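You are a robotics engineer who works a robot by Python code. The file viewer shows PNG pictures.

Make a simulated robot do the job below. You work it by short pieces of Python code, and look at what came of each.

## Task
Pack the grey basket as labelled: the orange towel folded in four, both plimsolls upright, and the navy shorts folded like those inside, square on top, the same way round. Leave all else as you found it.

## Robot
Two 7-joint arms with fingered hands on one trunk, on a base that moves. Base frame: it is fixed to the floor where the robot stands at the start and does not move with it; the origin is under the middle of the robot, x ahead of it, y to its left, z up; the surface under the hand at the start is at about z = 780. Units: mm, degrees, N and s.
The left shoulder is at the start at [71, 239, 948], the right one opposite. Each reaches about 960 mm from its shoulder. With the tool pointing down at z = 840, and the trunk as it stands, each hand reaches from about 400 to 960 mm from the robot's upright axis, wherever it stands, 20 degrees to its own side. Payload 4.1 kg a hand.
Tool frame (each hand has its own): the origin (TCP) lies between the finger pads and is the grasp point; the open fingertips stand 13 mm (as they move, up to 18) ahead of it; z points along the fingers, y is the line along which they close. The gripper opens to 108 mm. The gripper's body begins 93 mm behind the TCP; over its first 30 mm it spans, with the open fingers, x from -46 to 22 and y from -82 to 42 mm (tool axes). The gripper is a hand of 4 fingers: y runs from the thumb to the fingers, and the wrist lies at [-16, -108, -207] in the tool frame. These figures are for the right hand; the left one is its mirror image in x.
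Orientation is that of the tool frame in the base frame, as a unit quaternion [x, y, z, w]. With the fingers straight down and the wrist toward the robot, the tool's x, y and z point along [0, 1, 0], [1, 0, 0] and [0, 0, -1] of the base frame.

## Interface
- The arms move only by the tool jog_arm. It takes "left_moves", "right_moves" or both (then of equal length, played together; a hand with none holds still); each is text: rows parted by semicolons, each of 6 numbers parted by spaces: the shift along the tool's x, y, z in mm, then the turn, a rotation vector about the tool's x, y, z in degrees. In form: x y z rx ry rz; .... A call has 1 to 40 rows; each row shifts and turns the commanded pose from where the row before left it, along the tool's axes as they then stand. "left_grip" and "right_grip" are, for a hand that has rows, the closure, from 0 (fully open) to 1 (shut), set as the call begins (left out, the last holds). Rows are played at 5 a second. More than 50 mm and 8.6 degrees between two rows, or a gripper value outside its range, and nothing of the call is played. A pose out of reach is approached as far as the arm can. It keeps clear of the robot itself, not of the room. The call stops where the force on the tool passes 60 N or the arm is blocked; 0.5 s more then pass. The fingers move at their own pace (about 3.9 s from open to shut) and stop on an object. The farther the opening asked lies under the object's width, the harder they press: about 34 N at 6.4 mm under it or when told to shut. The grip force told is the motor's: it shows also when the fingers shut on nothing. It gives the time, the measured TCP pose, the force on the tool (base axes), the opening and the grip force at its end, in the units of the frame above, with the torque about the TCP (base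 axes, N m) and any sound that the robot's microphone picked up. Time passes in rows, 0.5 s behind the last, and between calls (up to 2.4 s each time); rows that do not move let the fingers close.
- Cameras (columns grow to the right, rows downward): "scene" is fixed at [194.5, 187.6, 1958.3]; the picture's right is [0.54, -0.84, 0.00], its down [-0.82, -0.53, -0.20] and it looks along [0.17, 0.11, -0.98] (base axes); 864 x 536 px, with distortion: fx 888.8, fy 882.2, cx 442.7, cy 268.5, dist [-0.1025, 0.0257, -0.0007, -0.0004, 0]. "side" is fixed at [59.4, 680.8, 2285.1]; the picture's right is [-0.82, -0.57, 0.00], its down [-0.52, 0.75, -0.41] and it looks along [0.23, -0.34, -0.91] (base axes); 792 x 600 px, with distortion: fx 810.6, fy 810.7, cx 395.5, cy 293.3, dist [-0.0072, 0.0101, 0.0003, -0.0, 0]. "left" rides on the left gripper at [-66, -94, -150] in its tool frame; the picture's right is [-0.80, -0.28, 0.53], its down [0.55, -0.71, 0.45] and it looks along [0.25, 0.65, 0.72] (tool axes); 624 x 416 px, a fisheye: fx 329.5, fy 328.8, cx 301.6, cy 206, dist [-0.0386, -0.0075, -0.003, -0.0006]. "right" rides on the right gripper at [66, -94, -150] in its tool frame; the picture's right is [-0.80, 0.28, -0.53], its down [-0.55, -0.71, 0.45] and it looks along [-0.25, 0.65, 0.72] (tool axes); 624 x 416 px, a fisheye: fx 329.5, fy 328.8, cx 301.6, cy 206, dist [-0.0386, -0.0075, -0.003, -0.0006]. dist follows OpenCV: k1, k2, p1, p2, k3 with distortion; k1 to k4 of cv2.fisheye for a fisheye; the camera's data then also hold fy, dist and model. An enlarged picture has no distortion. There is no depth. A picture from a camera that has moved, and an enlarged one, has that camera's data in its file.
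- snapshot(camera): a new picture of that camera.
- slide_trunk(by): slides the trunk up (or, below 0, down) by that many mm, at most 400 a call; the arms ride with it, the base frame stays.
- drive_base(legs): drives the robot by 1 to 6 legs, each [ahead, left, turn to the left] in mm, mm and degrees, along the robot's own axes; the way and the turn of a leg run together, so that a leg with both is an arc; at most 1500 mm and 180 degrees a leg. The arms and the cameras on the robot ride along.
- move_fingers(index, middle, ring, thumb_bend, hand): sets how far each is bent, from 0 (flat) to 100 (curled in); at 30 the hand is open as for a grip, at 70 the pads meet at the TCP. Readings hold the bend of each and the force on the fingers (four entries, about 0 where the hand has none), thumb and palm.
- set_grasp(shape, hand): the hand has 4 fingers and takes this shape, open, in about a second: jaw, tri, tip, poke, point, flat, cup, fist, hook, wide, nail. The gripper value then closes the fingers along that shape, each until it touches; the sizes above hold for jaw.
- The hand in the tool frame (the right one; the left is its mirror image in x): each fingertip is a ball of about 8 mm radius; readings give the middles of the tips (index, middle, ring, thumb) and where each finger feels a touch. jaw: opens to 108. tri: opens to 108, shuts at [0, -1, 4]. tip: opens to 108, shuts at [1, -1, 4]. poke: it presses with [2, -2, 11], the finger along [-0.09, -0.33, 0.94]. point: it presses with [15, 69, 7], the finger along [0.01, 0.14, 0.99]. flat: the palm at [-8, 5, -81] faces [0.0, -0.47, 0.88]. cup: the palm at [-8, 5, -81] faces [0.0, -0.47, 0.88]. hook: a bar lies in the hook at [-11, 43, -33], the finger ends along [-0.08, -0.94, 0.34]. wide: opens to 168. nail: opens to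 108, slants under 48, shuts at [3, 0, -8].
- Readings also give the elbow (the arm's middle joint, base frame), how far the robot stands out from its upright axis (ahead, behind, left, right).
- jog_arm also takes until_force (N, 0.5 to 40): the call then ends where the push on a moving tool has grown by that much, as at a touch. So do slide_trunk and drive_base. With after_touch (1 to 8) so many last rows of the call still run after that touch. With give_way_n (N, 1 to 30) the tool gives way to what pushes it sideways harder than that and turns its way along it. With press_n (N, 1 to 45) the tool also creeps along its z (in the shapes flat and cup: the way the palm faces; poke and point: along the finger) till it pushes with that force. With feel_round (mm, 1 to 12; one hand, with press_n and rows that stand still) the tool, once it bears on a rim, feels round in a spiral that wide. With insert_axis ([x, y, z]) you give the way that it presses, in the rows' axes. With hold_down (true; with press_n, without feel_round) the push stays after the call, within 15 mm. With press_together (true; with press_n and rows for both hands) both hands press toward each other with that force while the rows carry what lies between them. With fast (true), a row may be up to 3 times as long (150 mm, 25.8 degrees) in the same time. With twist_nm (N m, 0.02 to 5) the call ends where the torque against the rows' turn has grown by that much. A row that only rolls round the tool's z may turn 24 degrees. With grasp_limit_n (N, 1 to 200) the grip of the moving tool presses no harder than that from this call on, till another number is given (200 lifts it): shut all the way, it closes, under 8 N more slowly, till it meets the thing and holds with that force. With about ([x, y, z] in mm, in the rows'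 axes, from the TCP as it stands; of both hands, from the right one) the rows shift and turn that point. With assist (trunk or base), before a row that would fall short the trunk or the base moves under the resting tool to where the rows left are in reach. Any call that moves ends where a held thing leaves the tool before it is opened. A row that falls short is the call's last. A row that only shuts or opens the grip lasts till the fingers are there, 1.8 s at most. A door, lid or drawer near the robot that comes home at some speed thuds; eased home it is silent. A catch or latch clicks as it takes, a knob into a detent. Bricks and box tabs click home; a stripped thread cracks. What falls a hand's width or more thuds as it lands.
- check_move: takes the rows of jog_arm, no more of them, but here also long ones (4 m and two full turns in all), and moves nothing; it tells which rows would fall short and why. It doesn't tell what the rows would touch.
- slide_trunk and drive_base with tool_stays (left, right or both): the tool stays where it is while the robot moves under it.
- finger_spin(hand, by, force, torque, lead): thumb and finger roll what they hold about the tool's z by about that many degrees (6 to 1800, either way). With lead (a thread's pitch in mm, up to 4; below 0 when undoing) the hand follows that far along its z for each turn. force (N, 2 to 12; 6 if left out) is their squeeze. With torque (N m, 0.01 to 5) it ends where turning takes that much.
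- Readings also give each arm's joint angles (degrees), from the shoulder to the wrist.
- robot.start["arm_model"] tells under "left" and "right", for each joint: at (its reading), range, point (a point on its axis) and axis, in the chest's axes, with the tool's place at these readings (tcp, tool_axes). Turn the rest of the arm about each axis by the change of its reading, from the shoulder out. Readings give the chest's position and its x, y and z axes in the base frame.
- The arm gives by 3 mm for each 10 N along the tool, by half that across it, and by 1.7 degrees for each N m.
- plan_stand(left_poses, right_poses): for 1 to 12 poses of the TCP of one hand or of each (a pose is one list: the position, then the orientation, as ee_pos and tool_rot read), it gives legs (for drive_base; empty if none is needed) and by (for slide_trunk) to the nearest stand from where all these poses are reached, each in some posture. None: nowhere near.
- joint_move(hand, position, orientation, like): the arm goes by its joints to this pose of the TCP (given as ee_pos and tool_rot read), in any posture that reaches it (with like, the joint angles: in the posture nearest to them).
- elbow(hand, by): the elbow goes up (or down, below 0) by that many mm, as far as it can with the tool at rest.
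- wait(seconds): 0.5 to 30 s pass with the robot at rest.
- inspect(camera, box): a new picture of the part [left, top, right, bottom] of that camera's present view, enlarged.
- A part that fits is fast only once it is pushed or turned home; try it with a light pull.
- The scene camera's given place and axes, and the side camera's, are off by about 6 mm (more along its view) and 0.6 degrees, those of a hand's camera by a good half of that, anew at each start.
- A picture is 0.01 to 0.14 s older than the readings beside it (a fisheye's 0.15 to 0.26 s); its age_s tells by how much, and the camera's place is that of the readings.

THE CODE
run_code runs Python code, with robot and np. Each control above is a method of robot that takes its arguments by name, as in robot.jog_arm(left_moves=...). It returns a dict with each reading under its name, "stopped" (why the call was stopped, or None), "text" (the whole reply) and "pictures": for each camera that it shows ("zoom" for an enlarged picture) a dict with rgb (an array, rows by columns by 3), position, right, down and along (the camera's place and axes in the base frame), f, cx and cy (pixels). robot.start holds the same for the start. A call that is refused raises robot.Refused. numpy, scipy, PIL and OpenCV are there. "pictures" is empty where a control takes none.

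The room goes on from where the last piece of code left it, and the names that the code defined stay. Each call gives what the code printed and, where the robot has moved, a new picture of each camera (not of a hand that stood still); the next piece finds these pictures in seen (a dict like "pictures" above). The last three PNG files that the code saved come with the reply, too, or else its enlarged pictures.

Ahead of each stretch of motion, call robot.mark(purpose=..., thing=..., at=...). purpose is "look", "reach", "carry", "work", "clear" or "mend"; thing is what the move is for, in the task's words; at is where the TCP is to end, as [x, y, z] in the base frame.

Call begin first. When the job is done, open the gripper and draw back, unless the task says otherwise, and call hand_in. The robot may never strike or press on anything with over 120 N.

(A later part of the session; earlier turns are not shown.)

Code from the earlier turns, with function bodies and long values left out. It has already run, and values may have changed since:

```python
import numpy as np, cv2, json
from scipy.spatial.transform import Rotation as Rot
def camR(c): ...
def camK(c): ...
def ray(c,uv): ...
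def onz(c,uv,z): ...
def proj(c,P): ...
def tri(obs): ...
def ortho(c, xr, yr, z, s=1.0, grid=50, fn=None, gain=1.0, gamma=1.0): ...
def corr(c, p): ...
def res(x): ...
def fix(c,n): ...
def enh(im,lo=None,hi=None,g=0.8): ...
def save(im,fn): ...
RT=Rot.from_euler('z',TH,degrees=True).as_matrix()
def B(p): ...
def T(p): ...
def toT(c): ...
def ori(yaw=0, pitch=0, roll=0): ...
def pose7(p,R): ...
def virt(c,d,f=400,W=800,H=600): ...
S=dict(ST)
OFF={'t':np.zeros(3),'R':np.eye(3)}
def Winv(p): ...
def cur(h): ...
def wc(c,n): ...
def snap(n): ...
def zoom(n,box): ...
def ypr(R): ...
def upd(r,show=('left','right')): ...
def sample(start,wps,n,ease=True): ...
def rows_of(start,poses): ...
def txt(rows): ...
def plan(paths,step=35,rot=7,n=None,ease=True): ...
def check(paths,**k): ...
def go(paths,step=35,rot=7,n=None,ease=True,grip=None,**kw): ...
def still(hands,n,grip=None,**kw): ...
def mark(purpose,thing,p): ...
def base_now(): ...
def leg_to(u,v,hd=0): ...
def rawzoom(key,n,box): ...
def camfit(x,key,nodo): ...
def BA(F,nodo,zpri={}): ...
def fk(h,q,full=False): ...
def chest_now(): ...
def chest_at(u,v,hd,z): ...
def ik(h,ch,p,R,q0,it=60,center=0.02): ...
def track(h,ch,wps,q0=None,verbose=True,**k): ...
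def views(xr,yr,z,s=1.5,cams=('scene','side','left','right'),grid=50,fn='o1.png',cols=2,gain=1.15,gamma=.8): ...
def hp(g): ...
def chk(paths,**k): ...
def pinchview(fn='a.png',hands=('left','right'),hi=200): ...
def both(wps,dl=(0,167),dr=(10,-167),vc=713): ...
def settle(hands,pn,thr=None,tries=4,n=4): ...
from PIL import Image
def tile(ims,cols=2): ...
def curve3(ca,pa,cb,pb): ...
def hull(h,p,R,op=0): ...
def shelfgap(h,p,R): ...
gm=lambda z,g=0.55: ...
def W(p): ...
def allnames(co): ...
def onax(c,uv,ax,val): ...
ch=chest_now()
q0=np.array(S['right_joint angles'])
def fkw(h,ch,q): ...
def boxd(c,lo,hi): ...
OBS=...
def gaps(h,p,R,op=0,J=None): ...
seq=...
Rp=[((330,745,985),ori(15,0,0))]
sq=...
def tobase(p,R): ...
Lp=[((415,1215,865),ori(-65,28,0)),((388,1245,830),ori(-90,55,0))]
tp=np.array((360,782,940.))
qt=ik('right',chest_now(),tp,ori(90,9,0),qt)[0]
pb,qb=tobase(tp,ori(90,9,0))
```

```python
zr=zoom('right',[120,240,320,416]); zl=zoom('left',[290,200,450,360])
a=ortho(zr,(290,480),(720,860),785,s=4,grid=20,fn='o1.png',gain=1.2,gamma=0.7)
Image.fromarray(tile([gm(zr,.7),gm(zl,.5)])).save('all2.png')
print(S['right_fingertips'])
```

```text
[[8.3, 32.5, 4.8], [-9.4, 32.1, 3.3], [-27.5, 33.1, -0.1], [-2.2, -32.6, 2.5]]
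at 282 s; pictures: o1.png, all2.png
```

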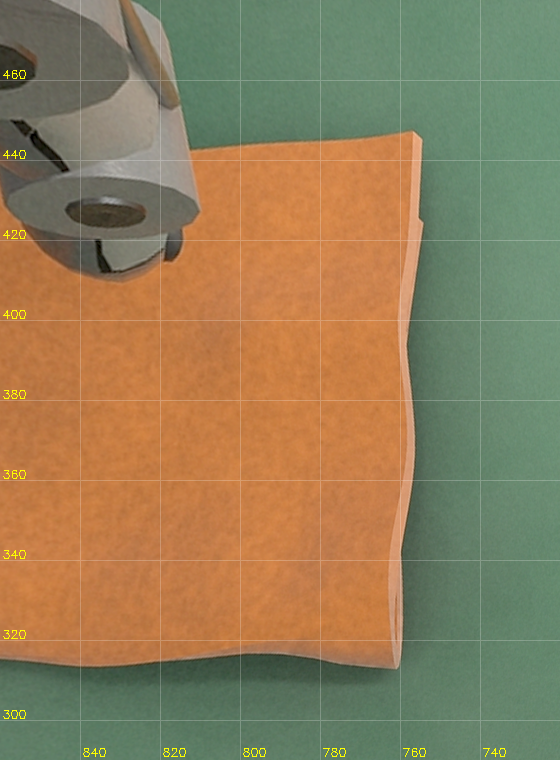

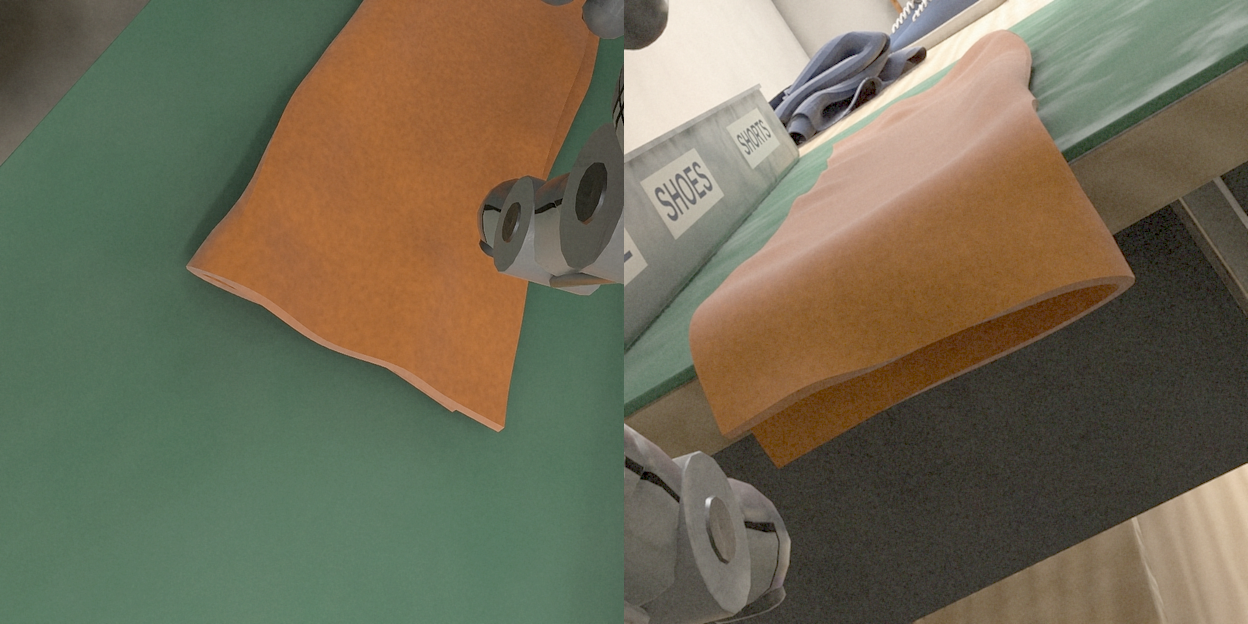

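```python
Rg=ori(90,9,0)
mark('reach','orange towel',(376,782,799))
r=go({'right':[((374,782,840),Rg),((376,782.5,802),Rg)]},step=25,grip={'right':0.46})
f0=np.array(S['right_force'])
r=settle(['right'],6)
print(S['right_fingertips'],S['right_finger forces'])
zr=zoom('right',[180,150,400,400]); zl=zoom('left',[330,150,430,250]); zs=zoom('scene',[40,20,220,180])
Image.fromarray(tile([gm(zr,.7),gm(zl,.6),zs['rgb']])).save('all2.png')
```

```text
t 284.0 stopped: None
  > right joints allow a turn about the tool's z of: [130.0, -150.0]
  right [375.5 782.1 801.1] ypr [89.9  8.9  0.1] F [1.2, -2.2, -0.6] open 56.0 gf 0.1 ff [0.1, 0.0, 0.0, 0.1, 0.0, 0.1] elb [101. 455. 960.]
t 284.9 stopped: None
  > right joints allow a turn about the tool's z of: [130.0, -150.0]
  right [375.5 782.5 798.6] ypr [89.8  8.6  0. ] F [-1.9, -3.7, 6.0] open 57.1 gf 0.1 ff [0.0, 0.0, 0.0, 0.0, 7.7, 0.1] elb [101. 456. 960.]
[[7.7, 36.3, 4.6], [-10.1, 37.1, 3.7], [-27.1, 37.3, -0.3], [-4.7, -36.1, 3.1]] [0.0, 0.0, 0.0, 0.0, 7.7, 0.1]
at 285 s; pictures: scene, right, side, all2.png
```

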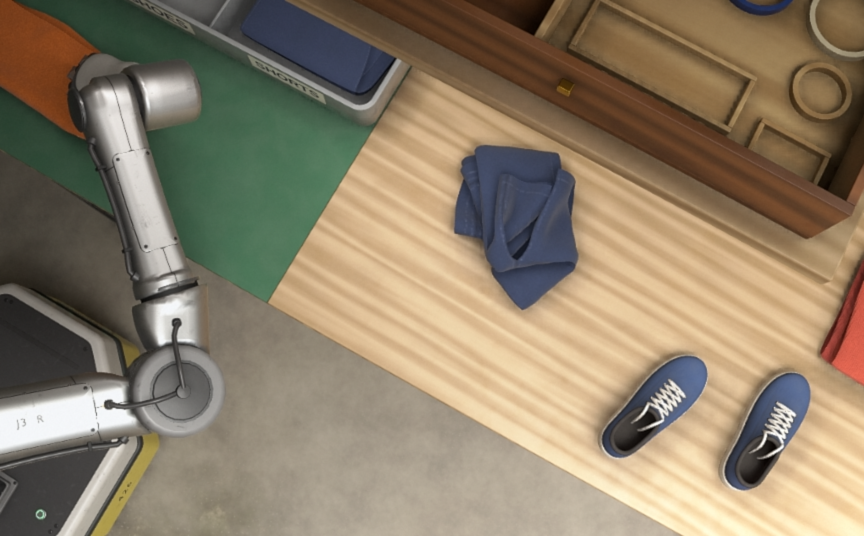

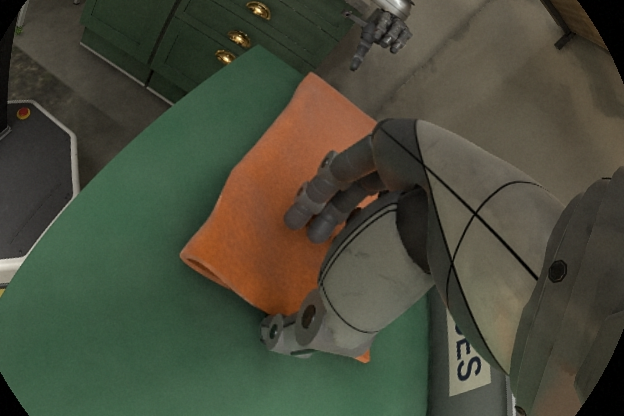

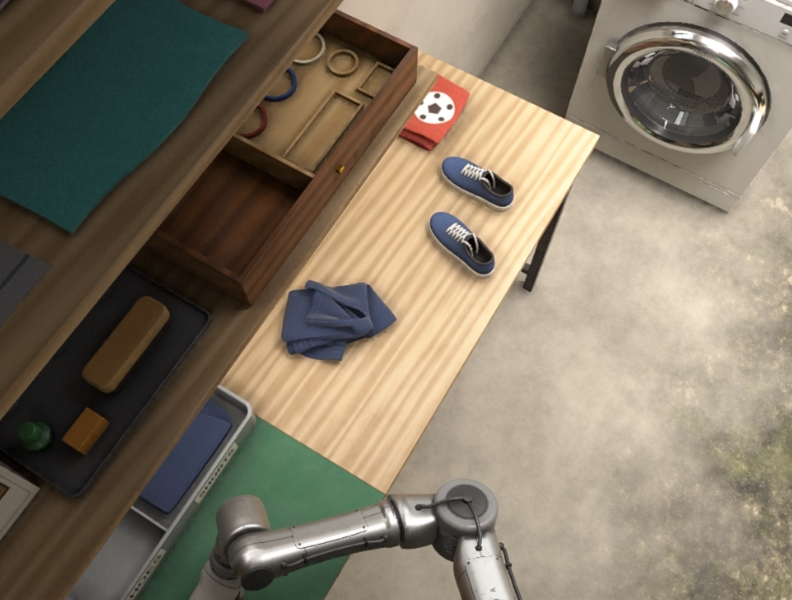

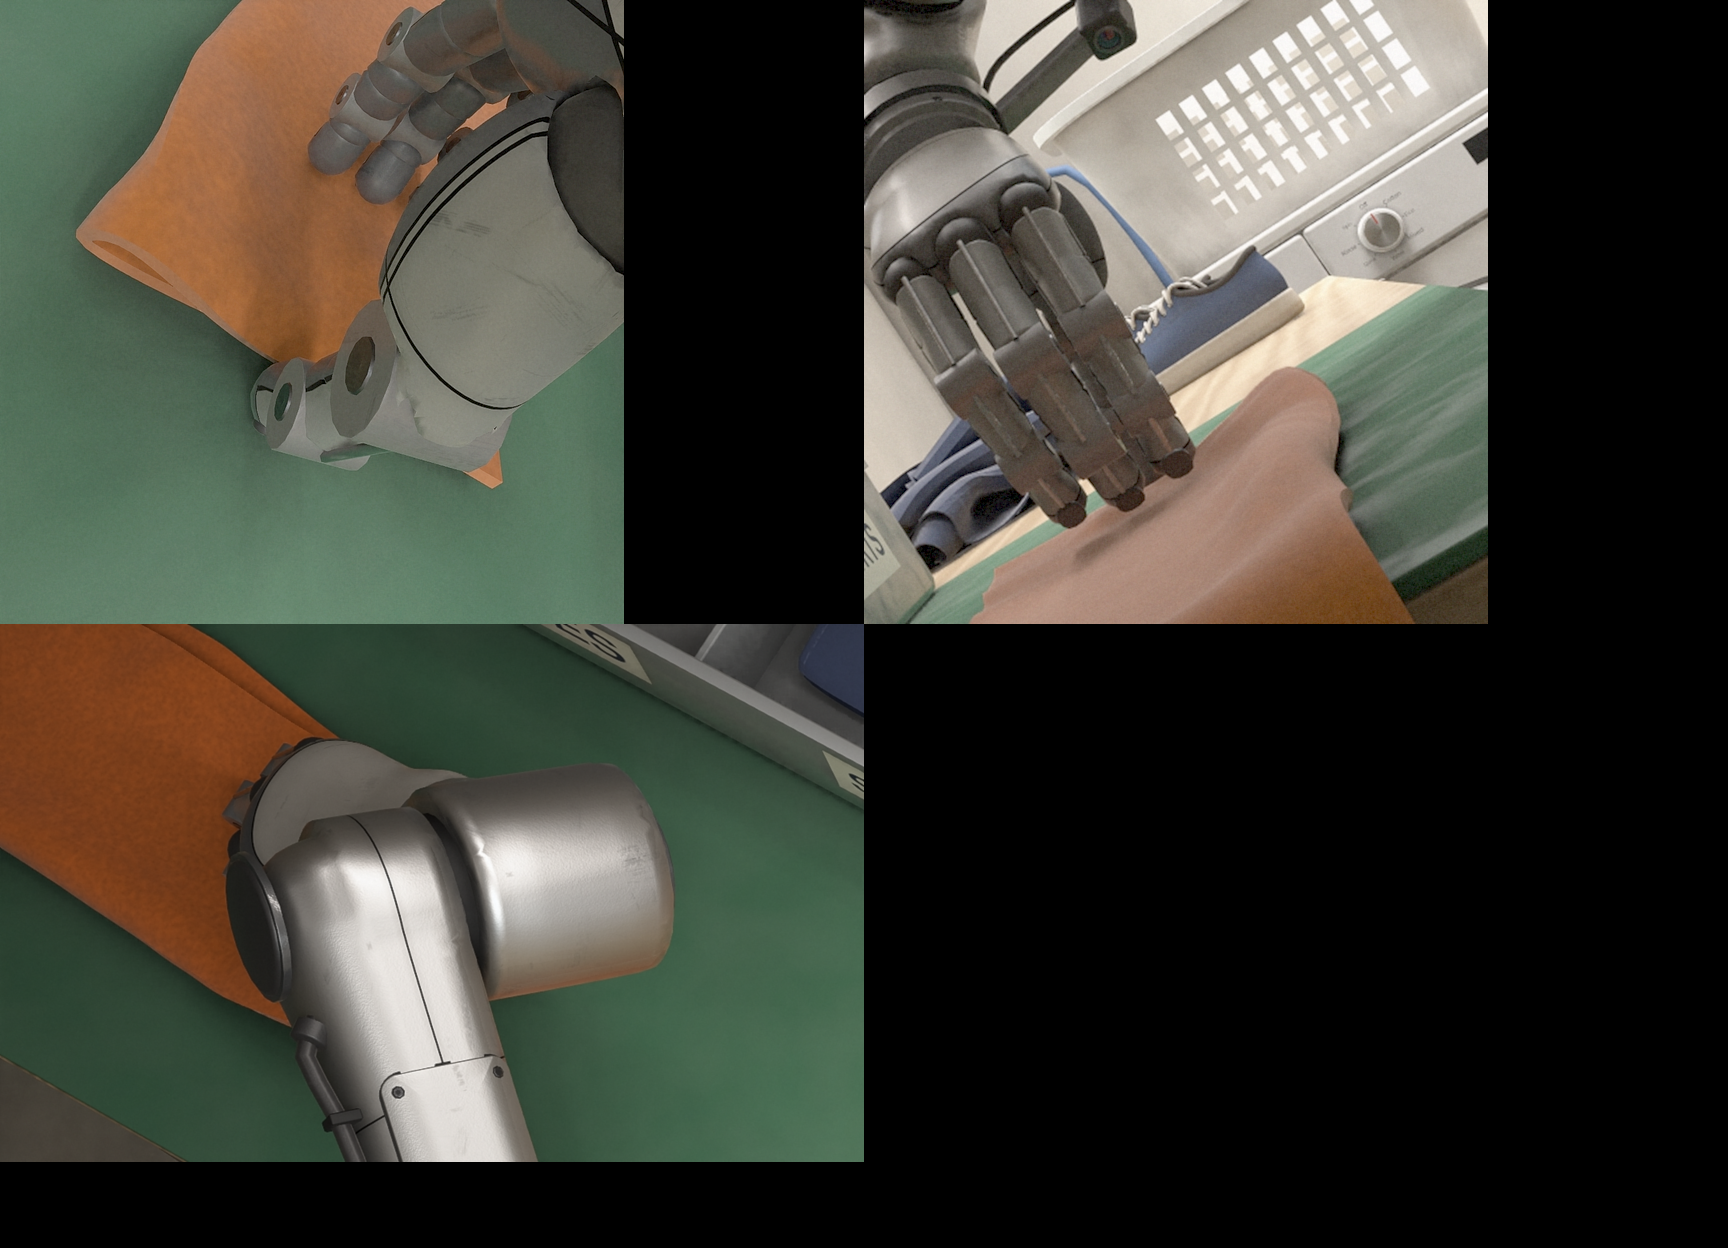

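```python
rx=[2.2,1.6,-0.4,-0.8,-1.1,-1.5,-1.9,-2.0,0,0,0]
dy=[0,2.5,2.8,2.8,2.8,2.8,2.8,2.8,2.0,0,0]
dz=[1.3,1.4,0.1,0,0,0,-0.1,-0.1,0.3,0,0]
rows=';'.join(f'0 {a} {b} {c} 0 0' for a,b,c in zip(dy,dz,rx))
mark('reach','orange towel',(376,803,799))
r=upd(robot.jog_arm(right_moves=rows,right_grip=1.0,press_n=6,grasp_limit_n=16),('right',))
print(S['right_fingertips'],S['right_finger forces'])
zr=zoom('right',[180,150,400,400]); zl=zoom('left',[330,150,430,250])
Image.fromarray(tile([gm(zr,.7),gm(zl,.6)])).save('all2.png')
```

```text
t 287.6 stopped: None
  > right joints allow a turn about the tool's z of: [130.0, -150.0]
  right [376.1 804.5 798.7] ypr [90.1 12.5 -0.1] F [1.1, -3.4, 4.3] open 0.6 gf 15.7 ff [0.0, 0.0, 0.0, 0.0, 2.4, 0.0] elb [102. 465. 948.]
[[9.1, 3.1, 4.2], [-9.9, 4.3, 5.2], [-27.7, 2.8, 1.3], [-0.9, -20.1, 4.0]] [0.0, 0.0, 0.0, 0.0, 2.4, 0.0]
at 288 s; pictures: scene, right, side, all2.png
```

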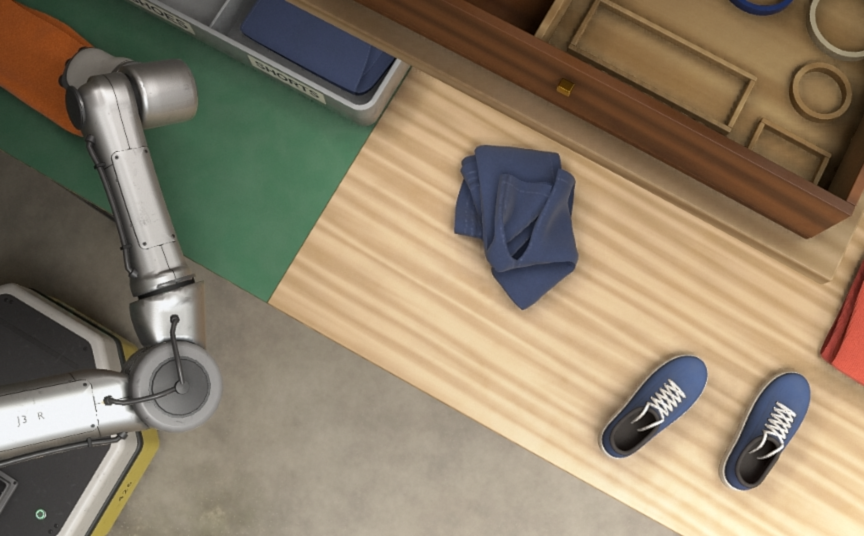

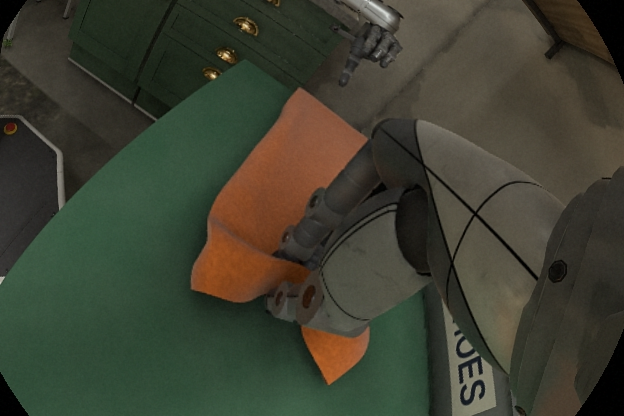

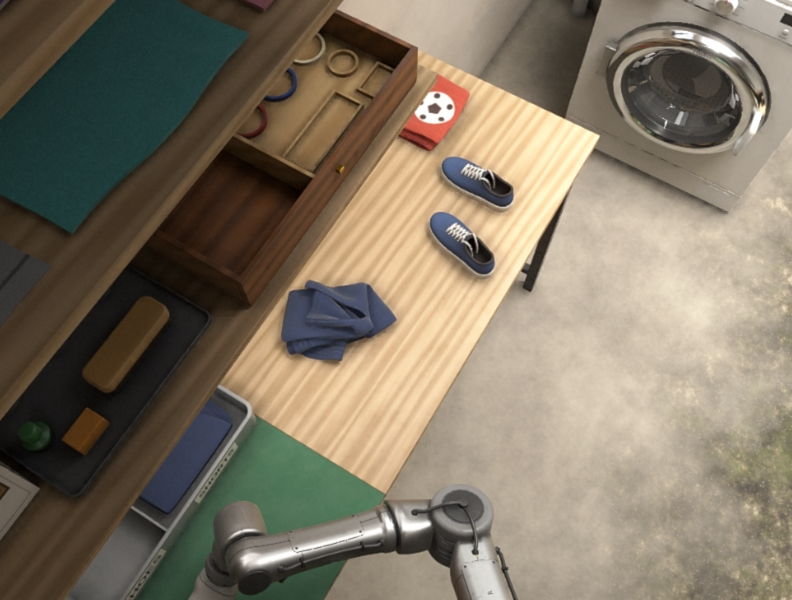

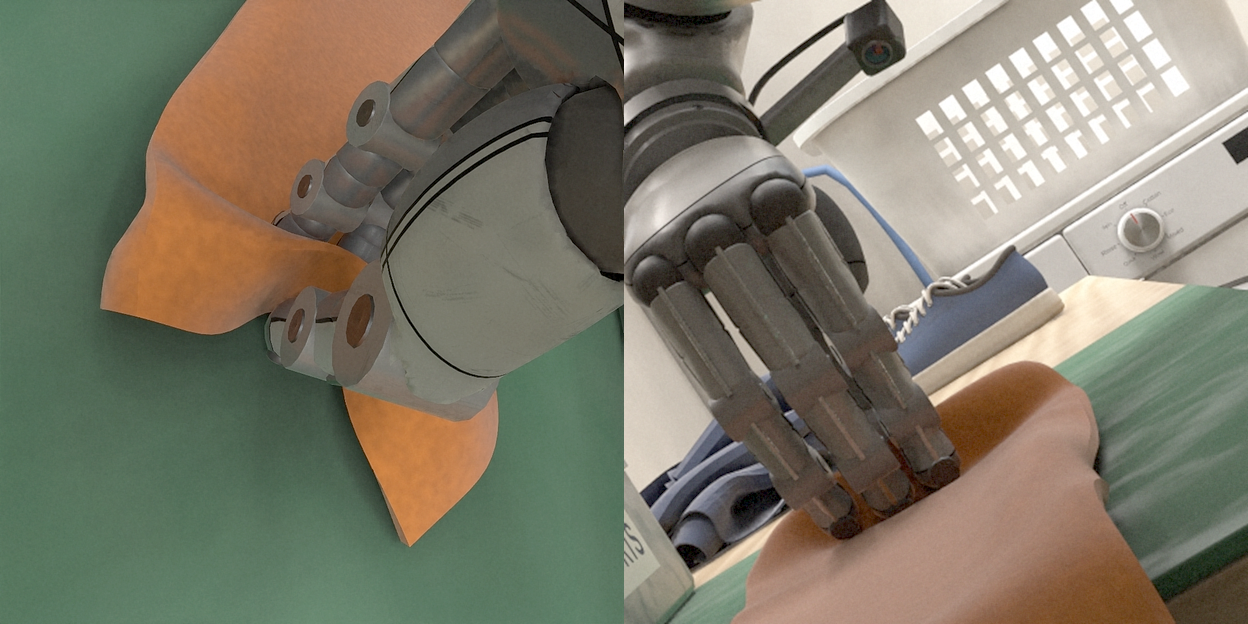

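```python
mark('work','orange towel',(393,1078,818))
r=go({'right':[((376.5,812,815),ori(90,12,0)),((379,848,856),ori(90,8,0)),((382,890,895),ori(90,4,0))]},step=14,rot=4)
zr=zoom('right',[100,100,420,416]); zl=zoom('left',[300,110,470,340]); zs=zoom('scene',[0,0,200,170])
Image.fromarray(tile([gm(zr,.7),gm(zl,.6),zs['rgb']])).save('all2.png')
```

```text
t 290.9 stopped: None
  > right joints allow a turn about the tool's z of: [170.0, -160.0]
  right [381.5 890.2 892.2] ypr [90.   4.5 -0.1] F [0.2, -3.2, -1.4] open 0.0 gf 16.3 ff [0.0, 0.1, 0.1, 0.0, 0.0, 0.0] elb [175. 517. 998.]
at 291 s; pictures: scene, right, side, all2.png
```

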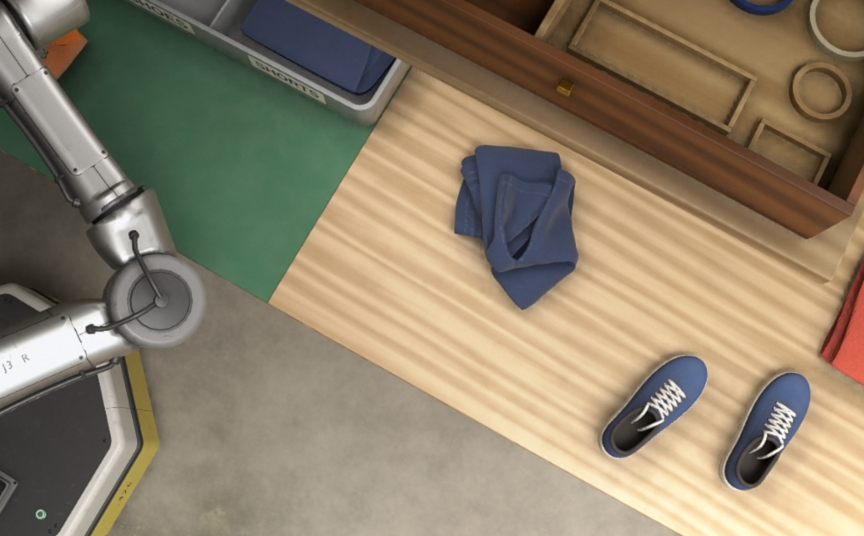

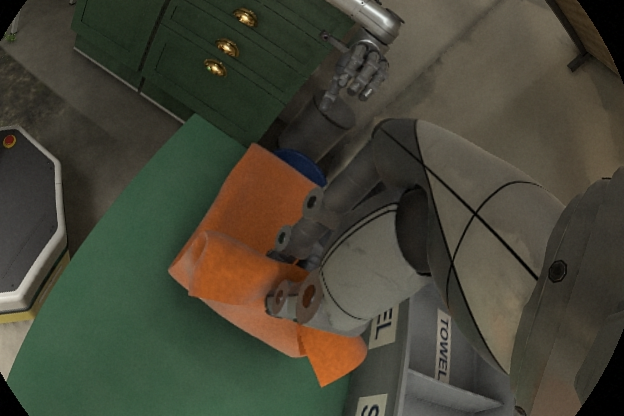

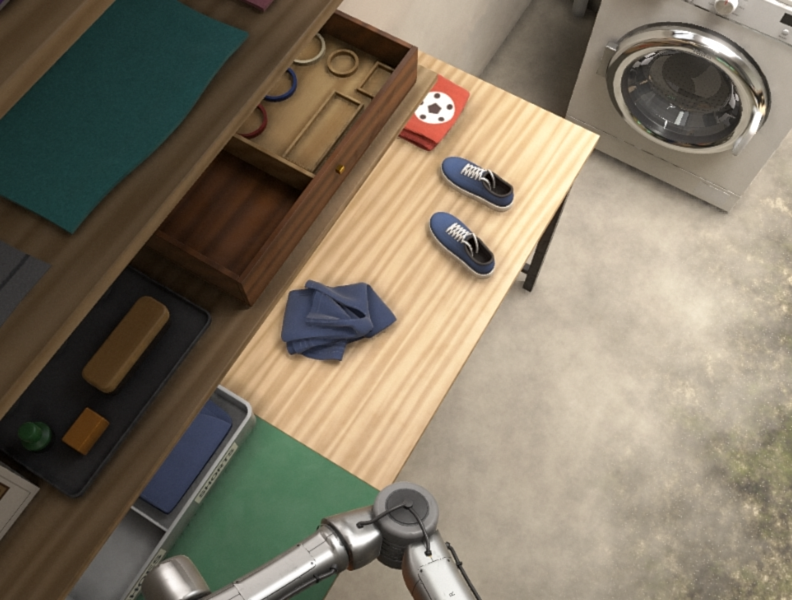

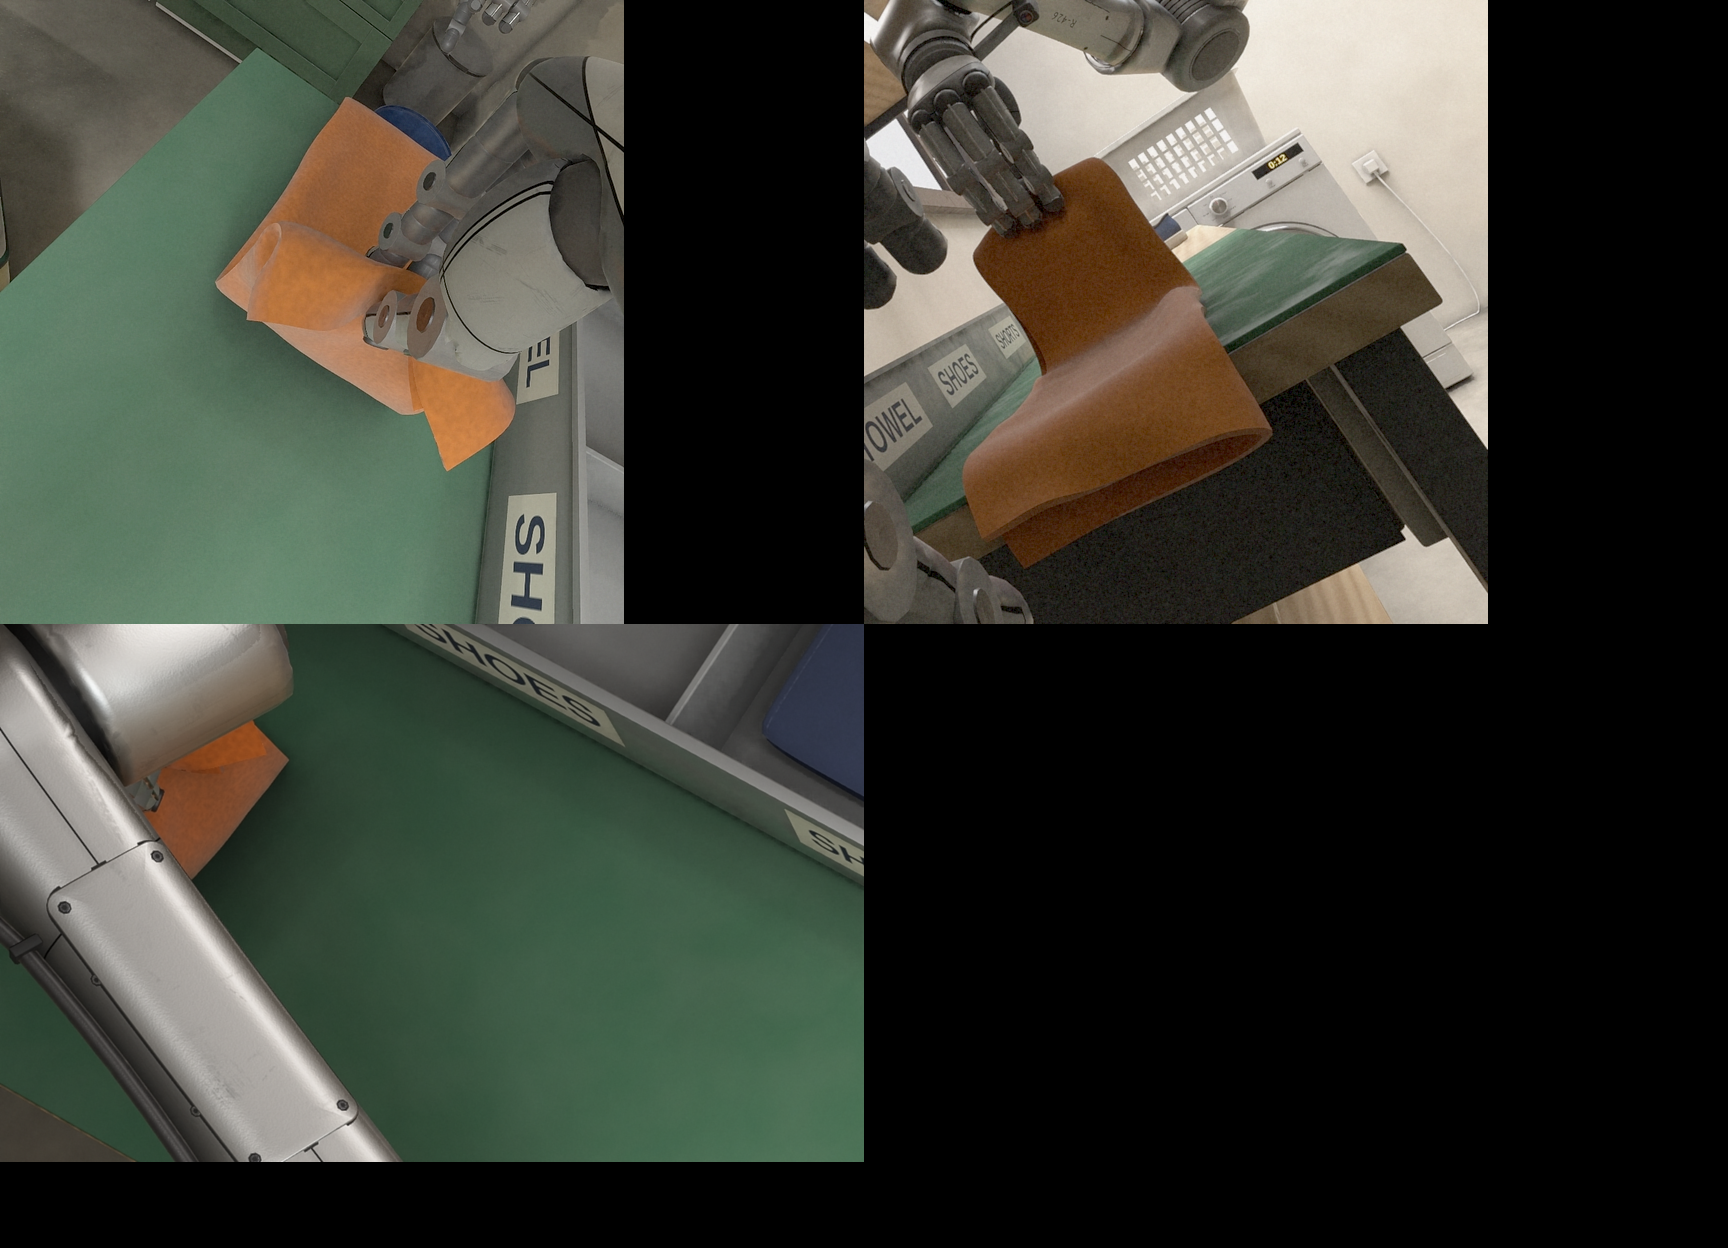

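```python
Rp=[((385,945,925),ori(90,-2,0)),((388,1005,908),ori(90,-10,0)),((391,1052,866),ori(90,-18,0)),((393,1076,826),ori(90,-24,0))]
chk({'right':Rp})
r=go({'right':Rp},step=14,rot=4)
zr=zoom('right',[60,130,400,416]); zl=zoom('left',[280,110,470,340])
Image.fromarray(tile([gm(zr,.7),gm(zl,.6)])).save('all2.png')
ortho(zr,(290,490),(900,1160),797,s=3,grid=20,fn='o1.png',gain=1.2,gamma=0.7);
print(zr['position'])
```

```text
9 rows: ['every row is in reach']
t 296.8 stopped: None
  > right joints allow a turn about the tool's z of: [130.0, -40.0]
  right [ 392.8 1075.4  825.4] ypr [ 90.  -24.1   0.4] F [-0.2, -2.1, 0.3] open 0.0 gf 16.3 ff [0.0, 0.1, 0.0, 0.0, 0.1, 0.0] elb [ 246.  756. 1040.]
[ 327.8 1052.7 1003.8]
at 297 s; pictures: scene, right, side, all2.png, o1.png
```

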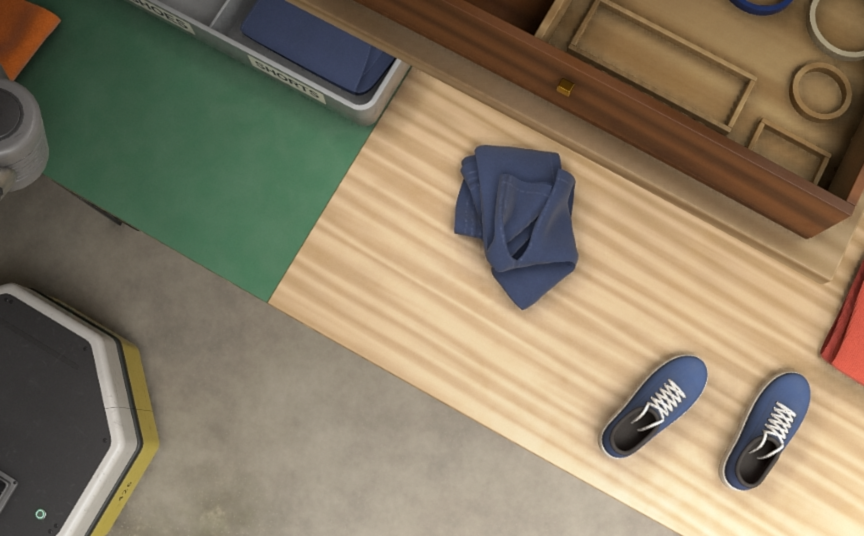

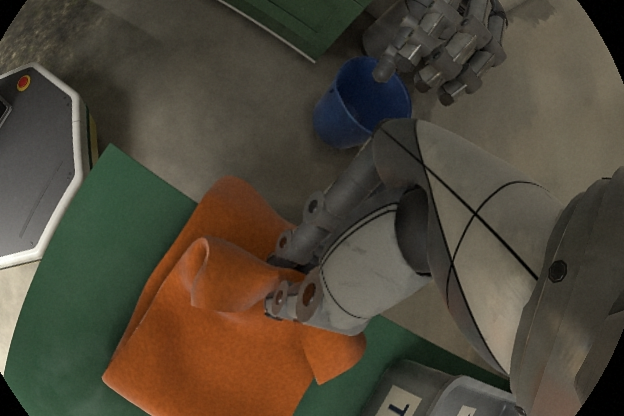

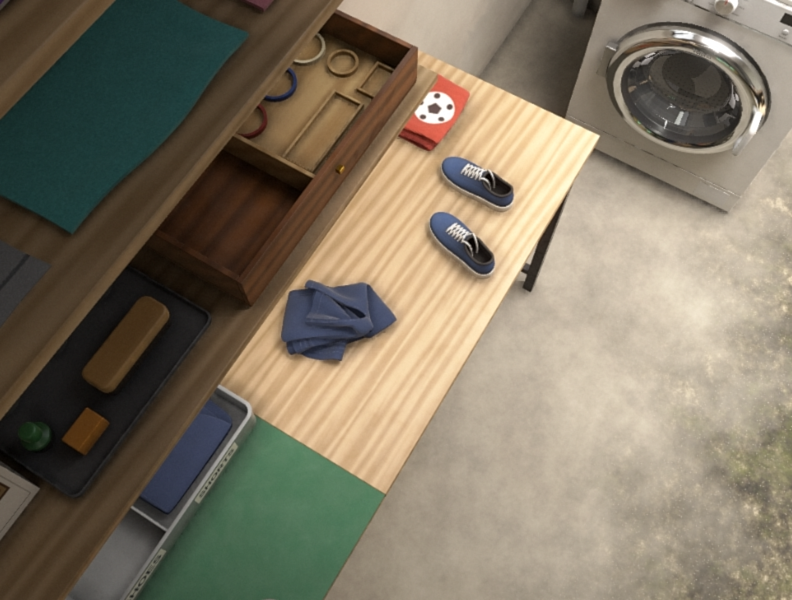

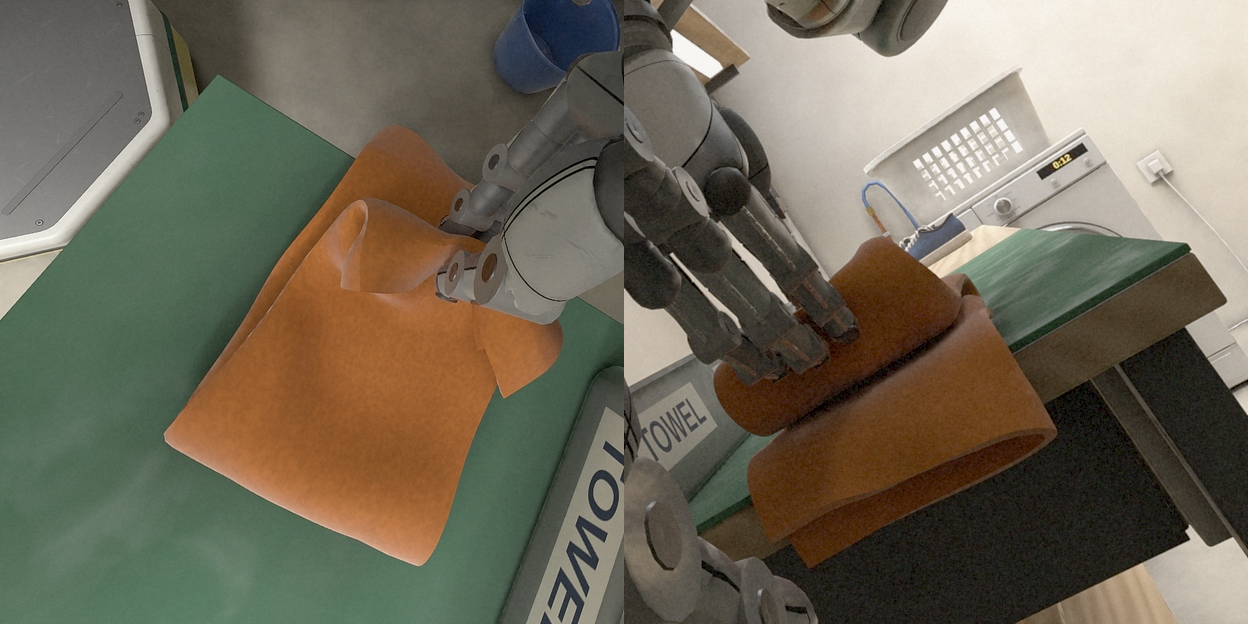

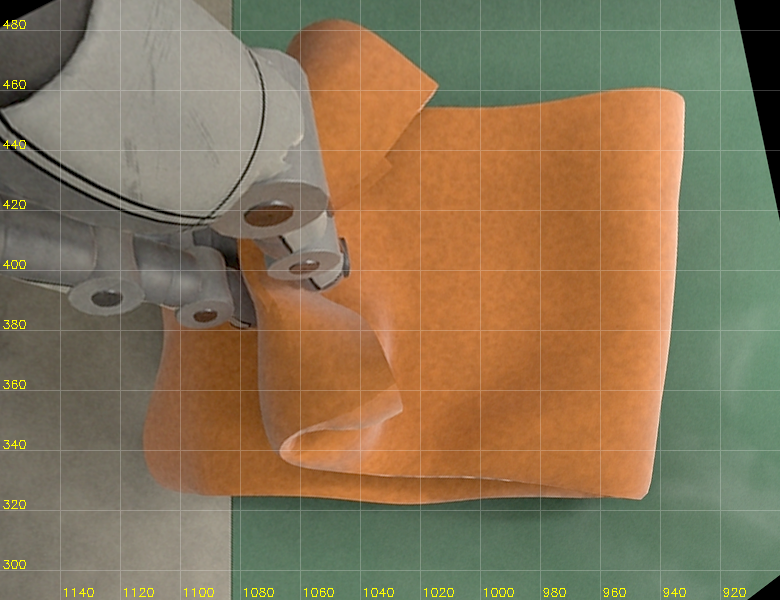

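```python
r=go({'right':[((388,1091,819),ori(95,-27,0))]},n=3)
mark('clear','orange towel',(388,1122,890))
r=still(['right'],4,grip=0.62)
r=go({'right':[((388,1107,830),ori(94,-18,0)),((388,1122,850),ori(92,-5,0)),((385,1118,900),ori(90,-5,0))]},step=12,rot=4)
zr=zoom('right',[60,130,400,416]); zl=zoom('left',[280,160,470,360])
Image.fromarray(tile([gm(zr,.7),gm(zl,.6)])).save('all2.png')
ortho(zr,(290,490),(900,1160),797,s=3,grid=20,fn='o1.png',gain=1.2,gamma=0.7);
print(zr['position'])
```

```text
t 297.9 stopped: None
  > right joints allow a turn about the tool's z of: [130.0, -40.0]
  right [ 388.5 1090.4  819.6] ypr [ 95.  -27.   -0.2] F [0.8, -2.1, -0.2] open 0.0 gf 16.0 ff [0.0, 0.0, 0.0, 0.0, 0.1, 0.0] elb [ 243.  781. 1045.]
t 299.4 stopped: None
  > right joints allow a turn about the tool's z of: [130.0, -40.0]
  right [ 388.5 1090.6  819.7] ypr [ 95.  -27.   -0.2] F [0.8, -2.0, -0.2] open 42.3 gf 0.1 ff [0.0, 0.0, 0.0, 0.0, 0.0, 0.0] elb [ 243.  781. 1045.]
t 302.8 stopped: None
  > right joints allow a turn about the tool's z of: [160.0, -60.0]
  right [ 384.7 1118.5  900.1] ypr [90.2 -5.   0.3] F [0.7, -1.9, -0.3] open 42.3 gf 0.1 ff [0.1, 0.0, 0.0, 0.0, 0.0, 0.0] elb [ 248.  727. 1040.]
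[ 319.3 1038.7 1061.1]
at 303 s; pictures: scene, right, side, all2.png, o1.png
```

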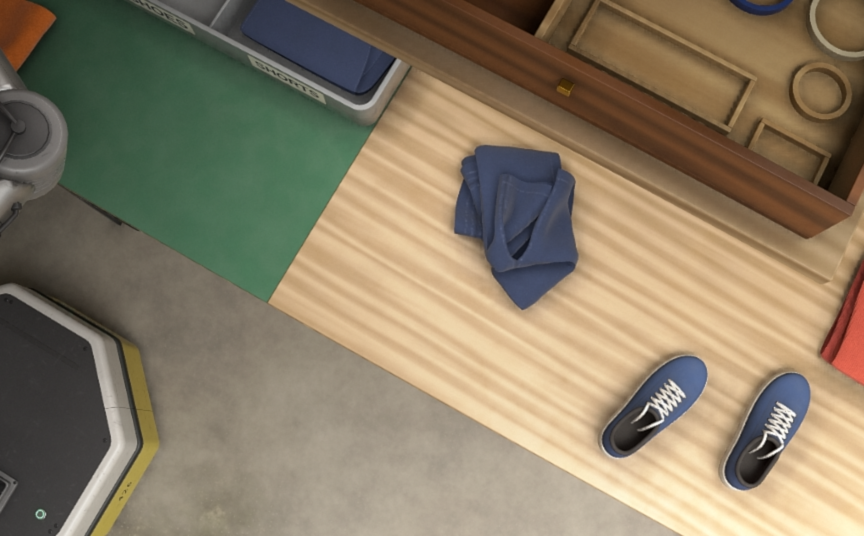

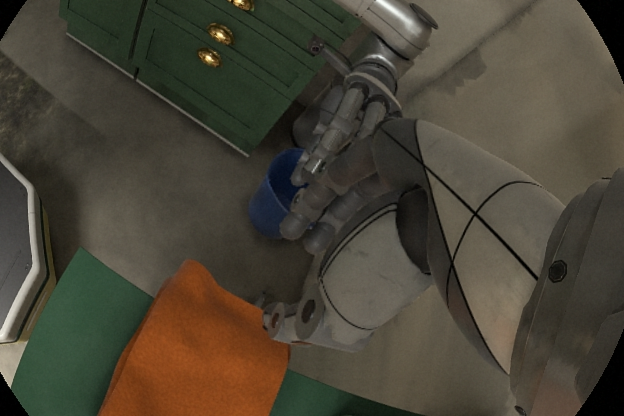

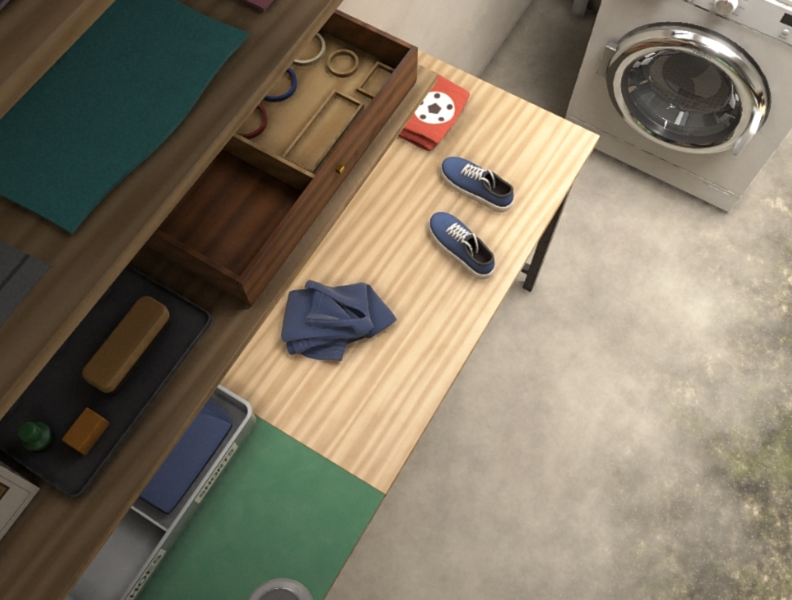

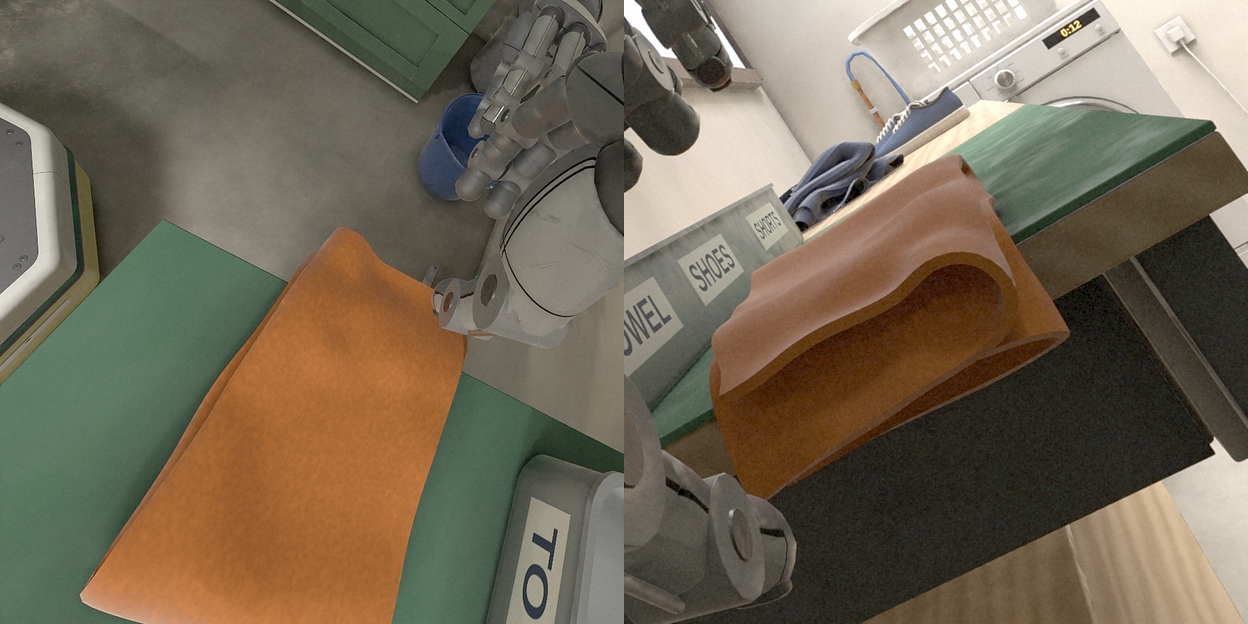

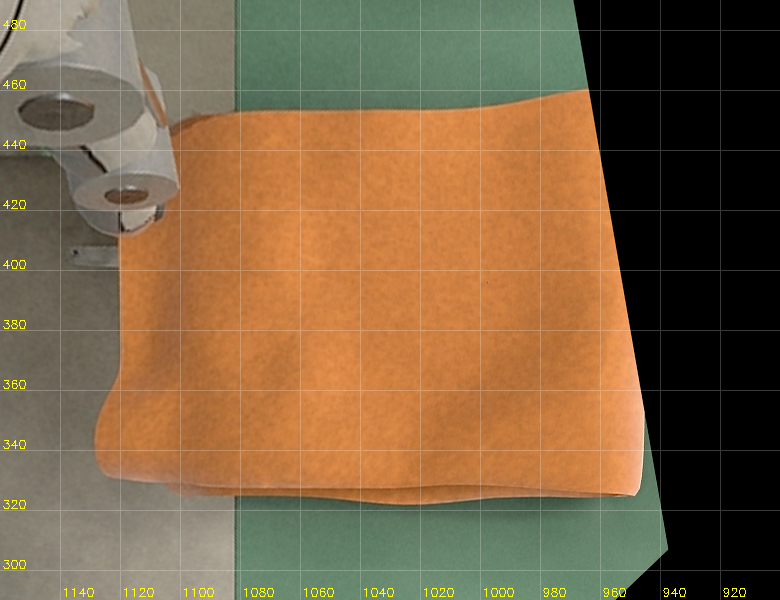

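```python
zl=zoom('left',[300,220,440,360])
im=gm(zl,.55).copy()
import cv2
for u,col in ((390,(255,255,0)),(330,(0,255,255)),(452,(255,0,255))):
    for v in (1088,1100,1110,1120,1130,1140):
        pts=proj(zl,np.array([(u,v,z) for z in (730,740,750,760,770,780,790,800)],float))
        if u==390:
            for k,p in enumerate(pts):
                cv2.circle(im,(int(p[0]),int(p[1])),1,col,-1)
            cv2.putText(im,str(v),(int(pts[0][0])-10,int(pts[0][1])+12+(v-1088)//2),0,0.3,col,1)
Image.fromarray(im).resize((1248,1248),Image.LANCZOS).save('all2.png')
print(zl['position'])
```

```text
[ 323.7 1417.8  839.1]
at 303 s; pictures: all2.png
```

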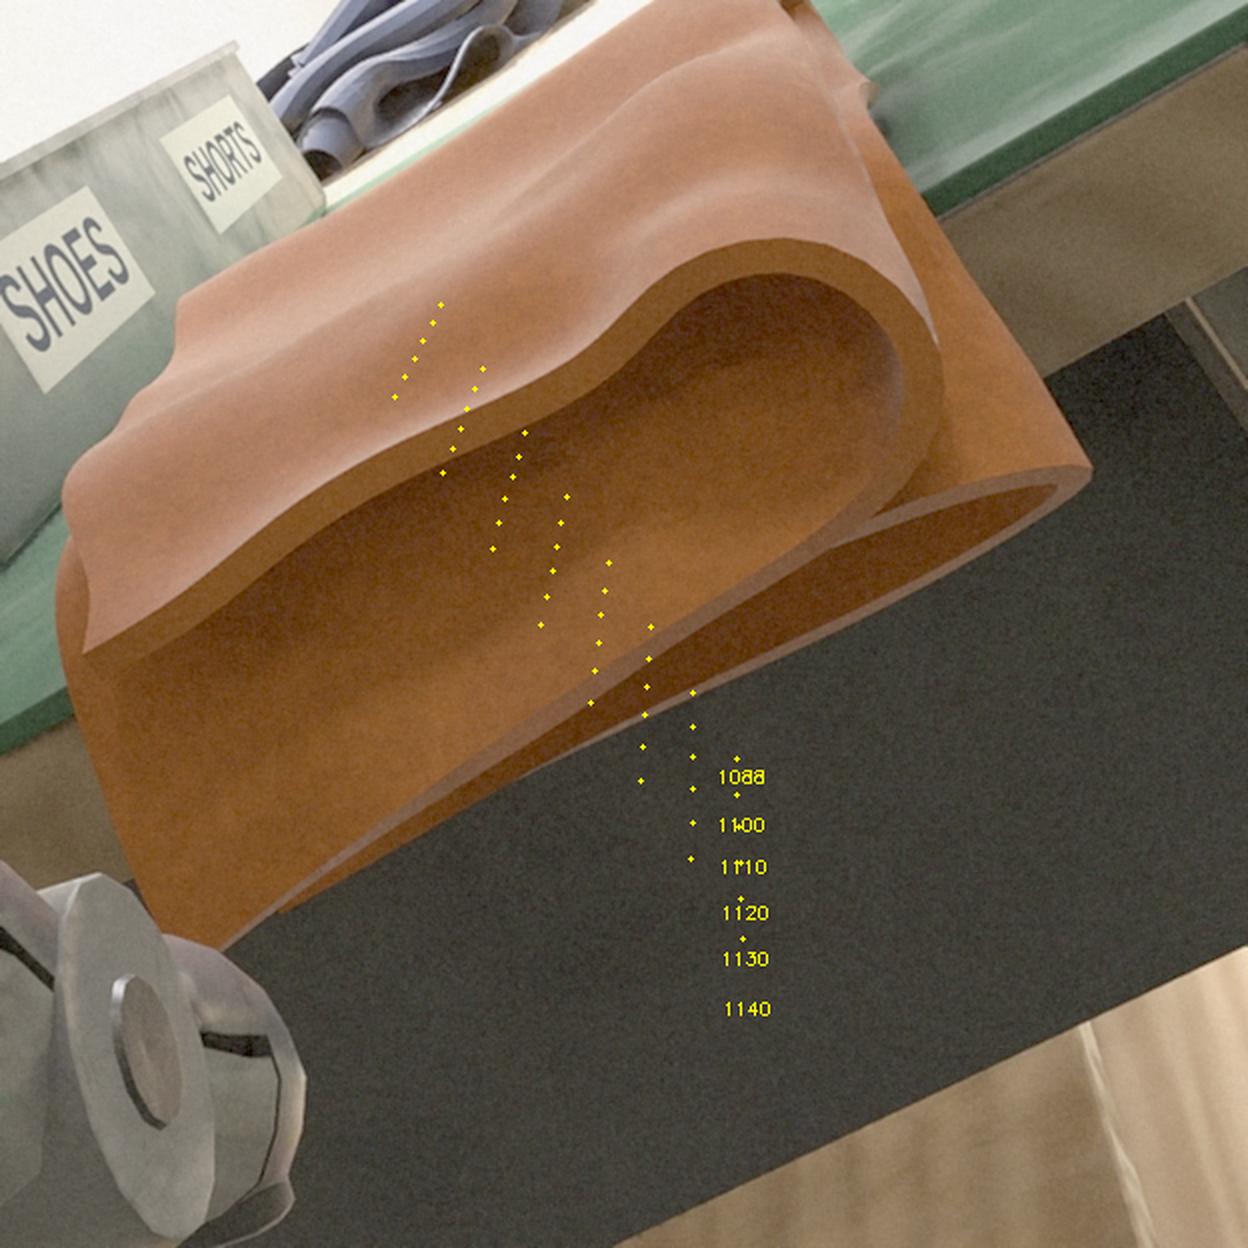

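```python
Rl=ori(-90,72,0)
Lp=[((388,1200,803),ori(-90,66,0)),((388,1150,783),Rl),((388,1110,781),Rl),((388,1087,781),Rl)]
Rp=[((385,1040,935),ori(78,0,0)),((392,930,965),ori(60,4,0)),((405,820,985),ori(42,8,0)),((420,730,990),ori(28,10,0))]
chk({'left':Lp,'right':Rp})
mark('reach','orange towel',(388,1107,789))
r=go({'left':Lp,'right':Rp},step=28,rot=5,grip={'left':0.12})
print(S['left_fingertips'])
pl,R_=cur('left'); print([np.round(pl+R_@np.array(t)) for t in S['left_fingertips']])
zl=zoom('left',[200,120,440,400])
Image.fromarray(gm(zl,.55)).save('all2.png')
```

```text
15 rows: ['every row is in reach']
t 307.5 stopped: None
  > left joints allow a turn about the tool's z of: [90.0, -270.0]
  > right joints allow a turn about the tool's z of: [120.0, -210.0]
  left [ 388.1 1086.4  781.6] ypr [-90.7  71.7   0.7] F [-1.3, 5.1, -0.5] open 95.5 gf 0.1 ff [0.0, 0.0, 0.0, 0.0, 0.1, 0.0] elb [  79. 1348.  854.]
  right [419.  729.7 989.8] ypr [27.9 10.2 -0. ] F [1.5, -2.3, -1.3] open 42.3 gf 0.0 ff [0.0, 0.0, 0.1, 0.1, 0.0, 0.0] elb [  94.  419. 1021.]
[[-9.7, 54.9, 4.5], [9.2, 54.8, 4.0], [28.0, 55.2, 0.1], [7.5, -55.5, 3.3]]
[array([ 378., 1065.,  832.]), array([ 397., 1065.,  832.]), array([ 416., 1069.,  834.]), array([ 396., 1101.,  728.])]
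at 308 s; pictures: scene, right, left, side, all2.png
```

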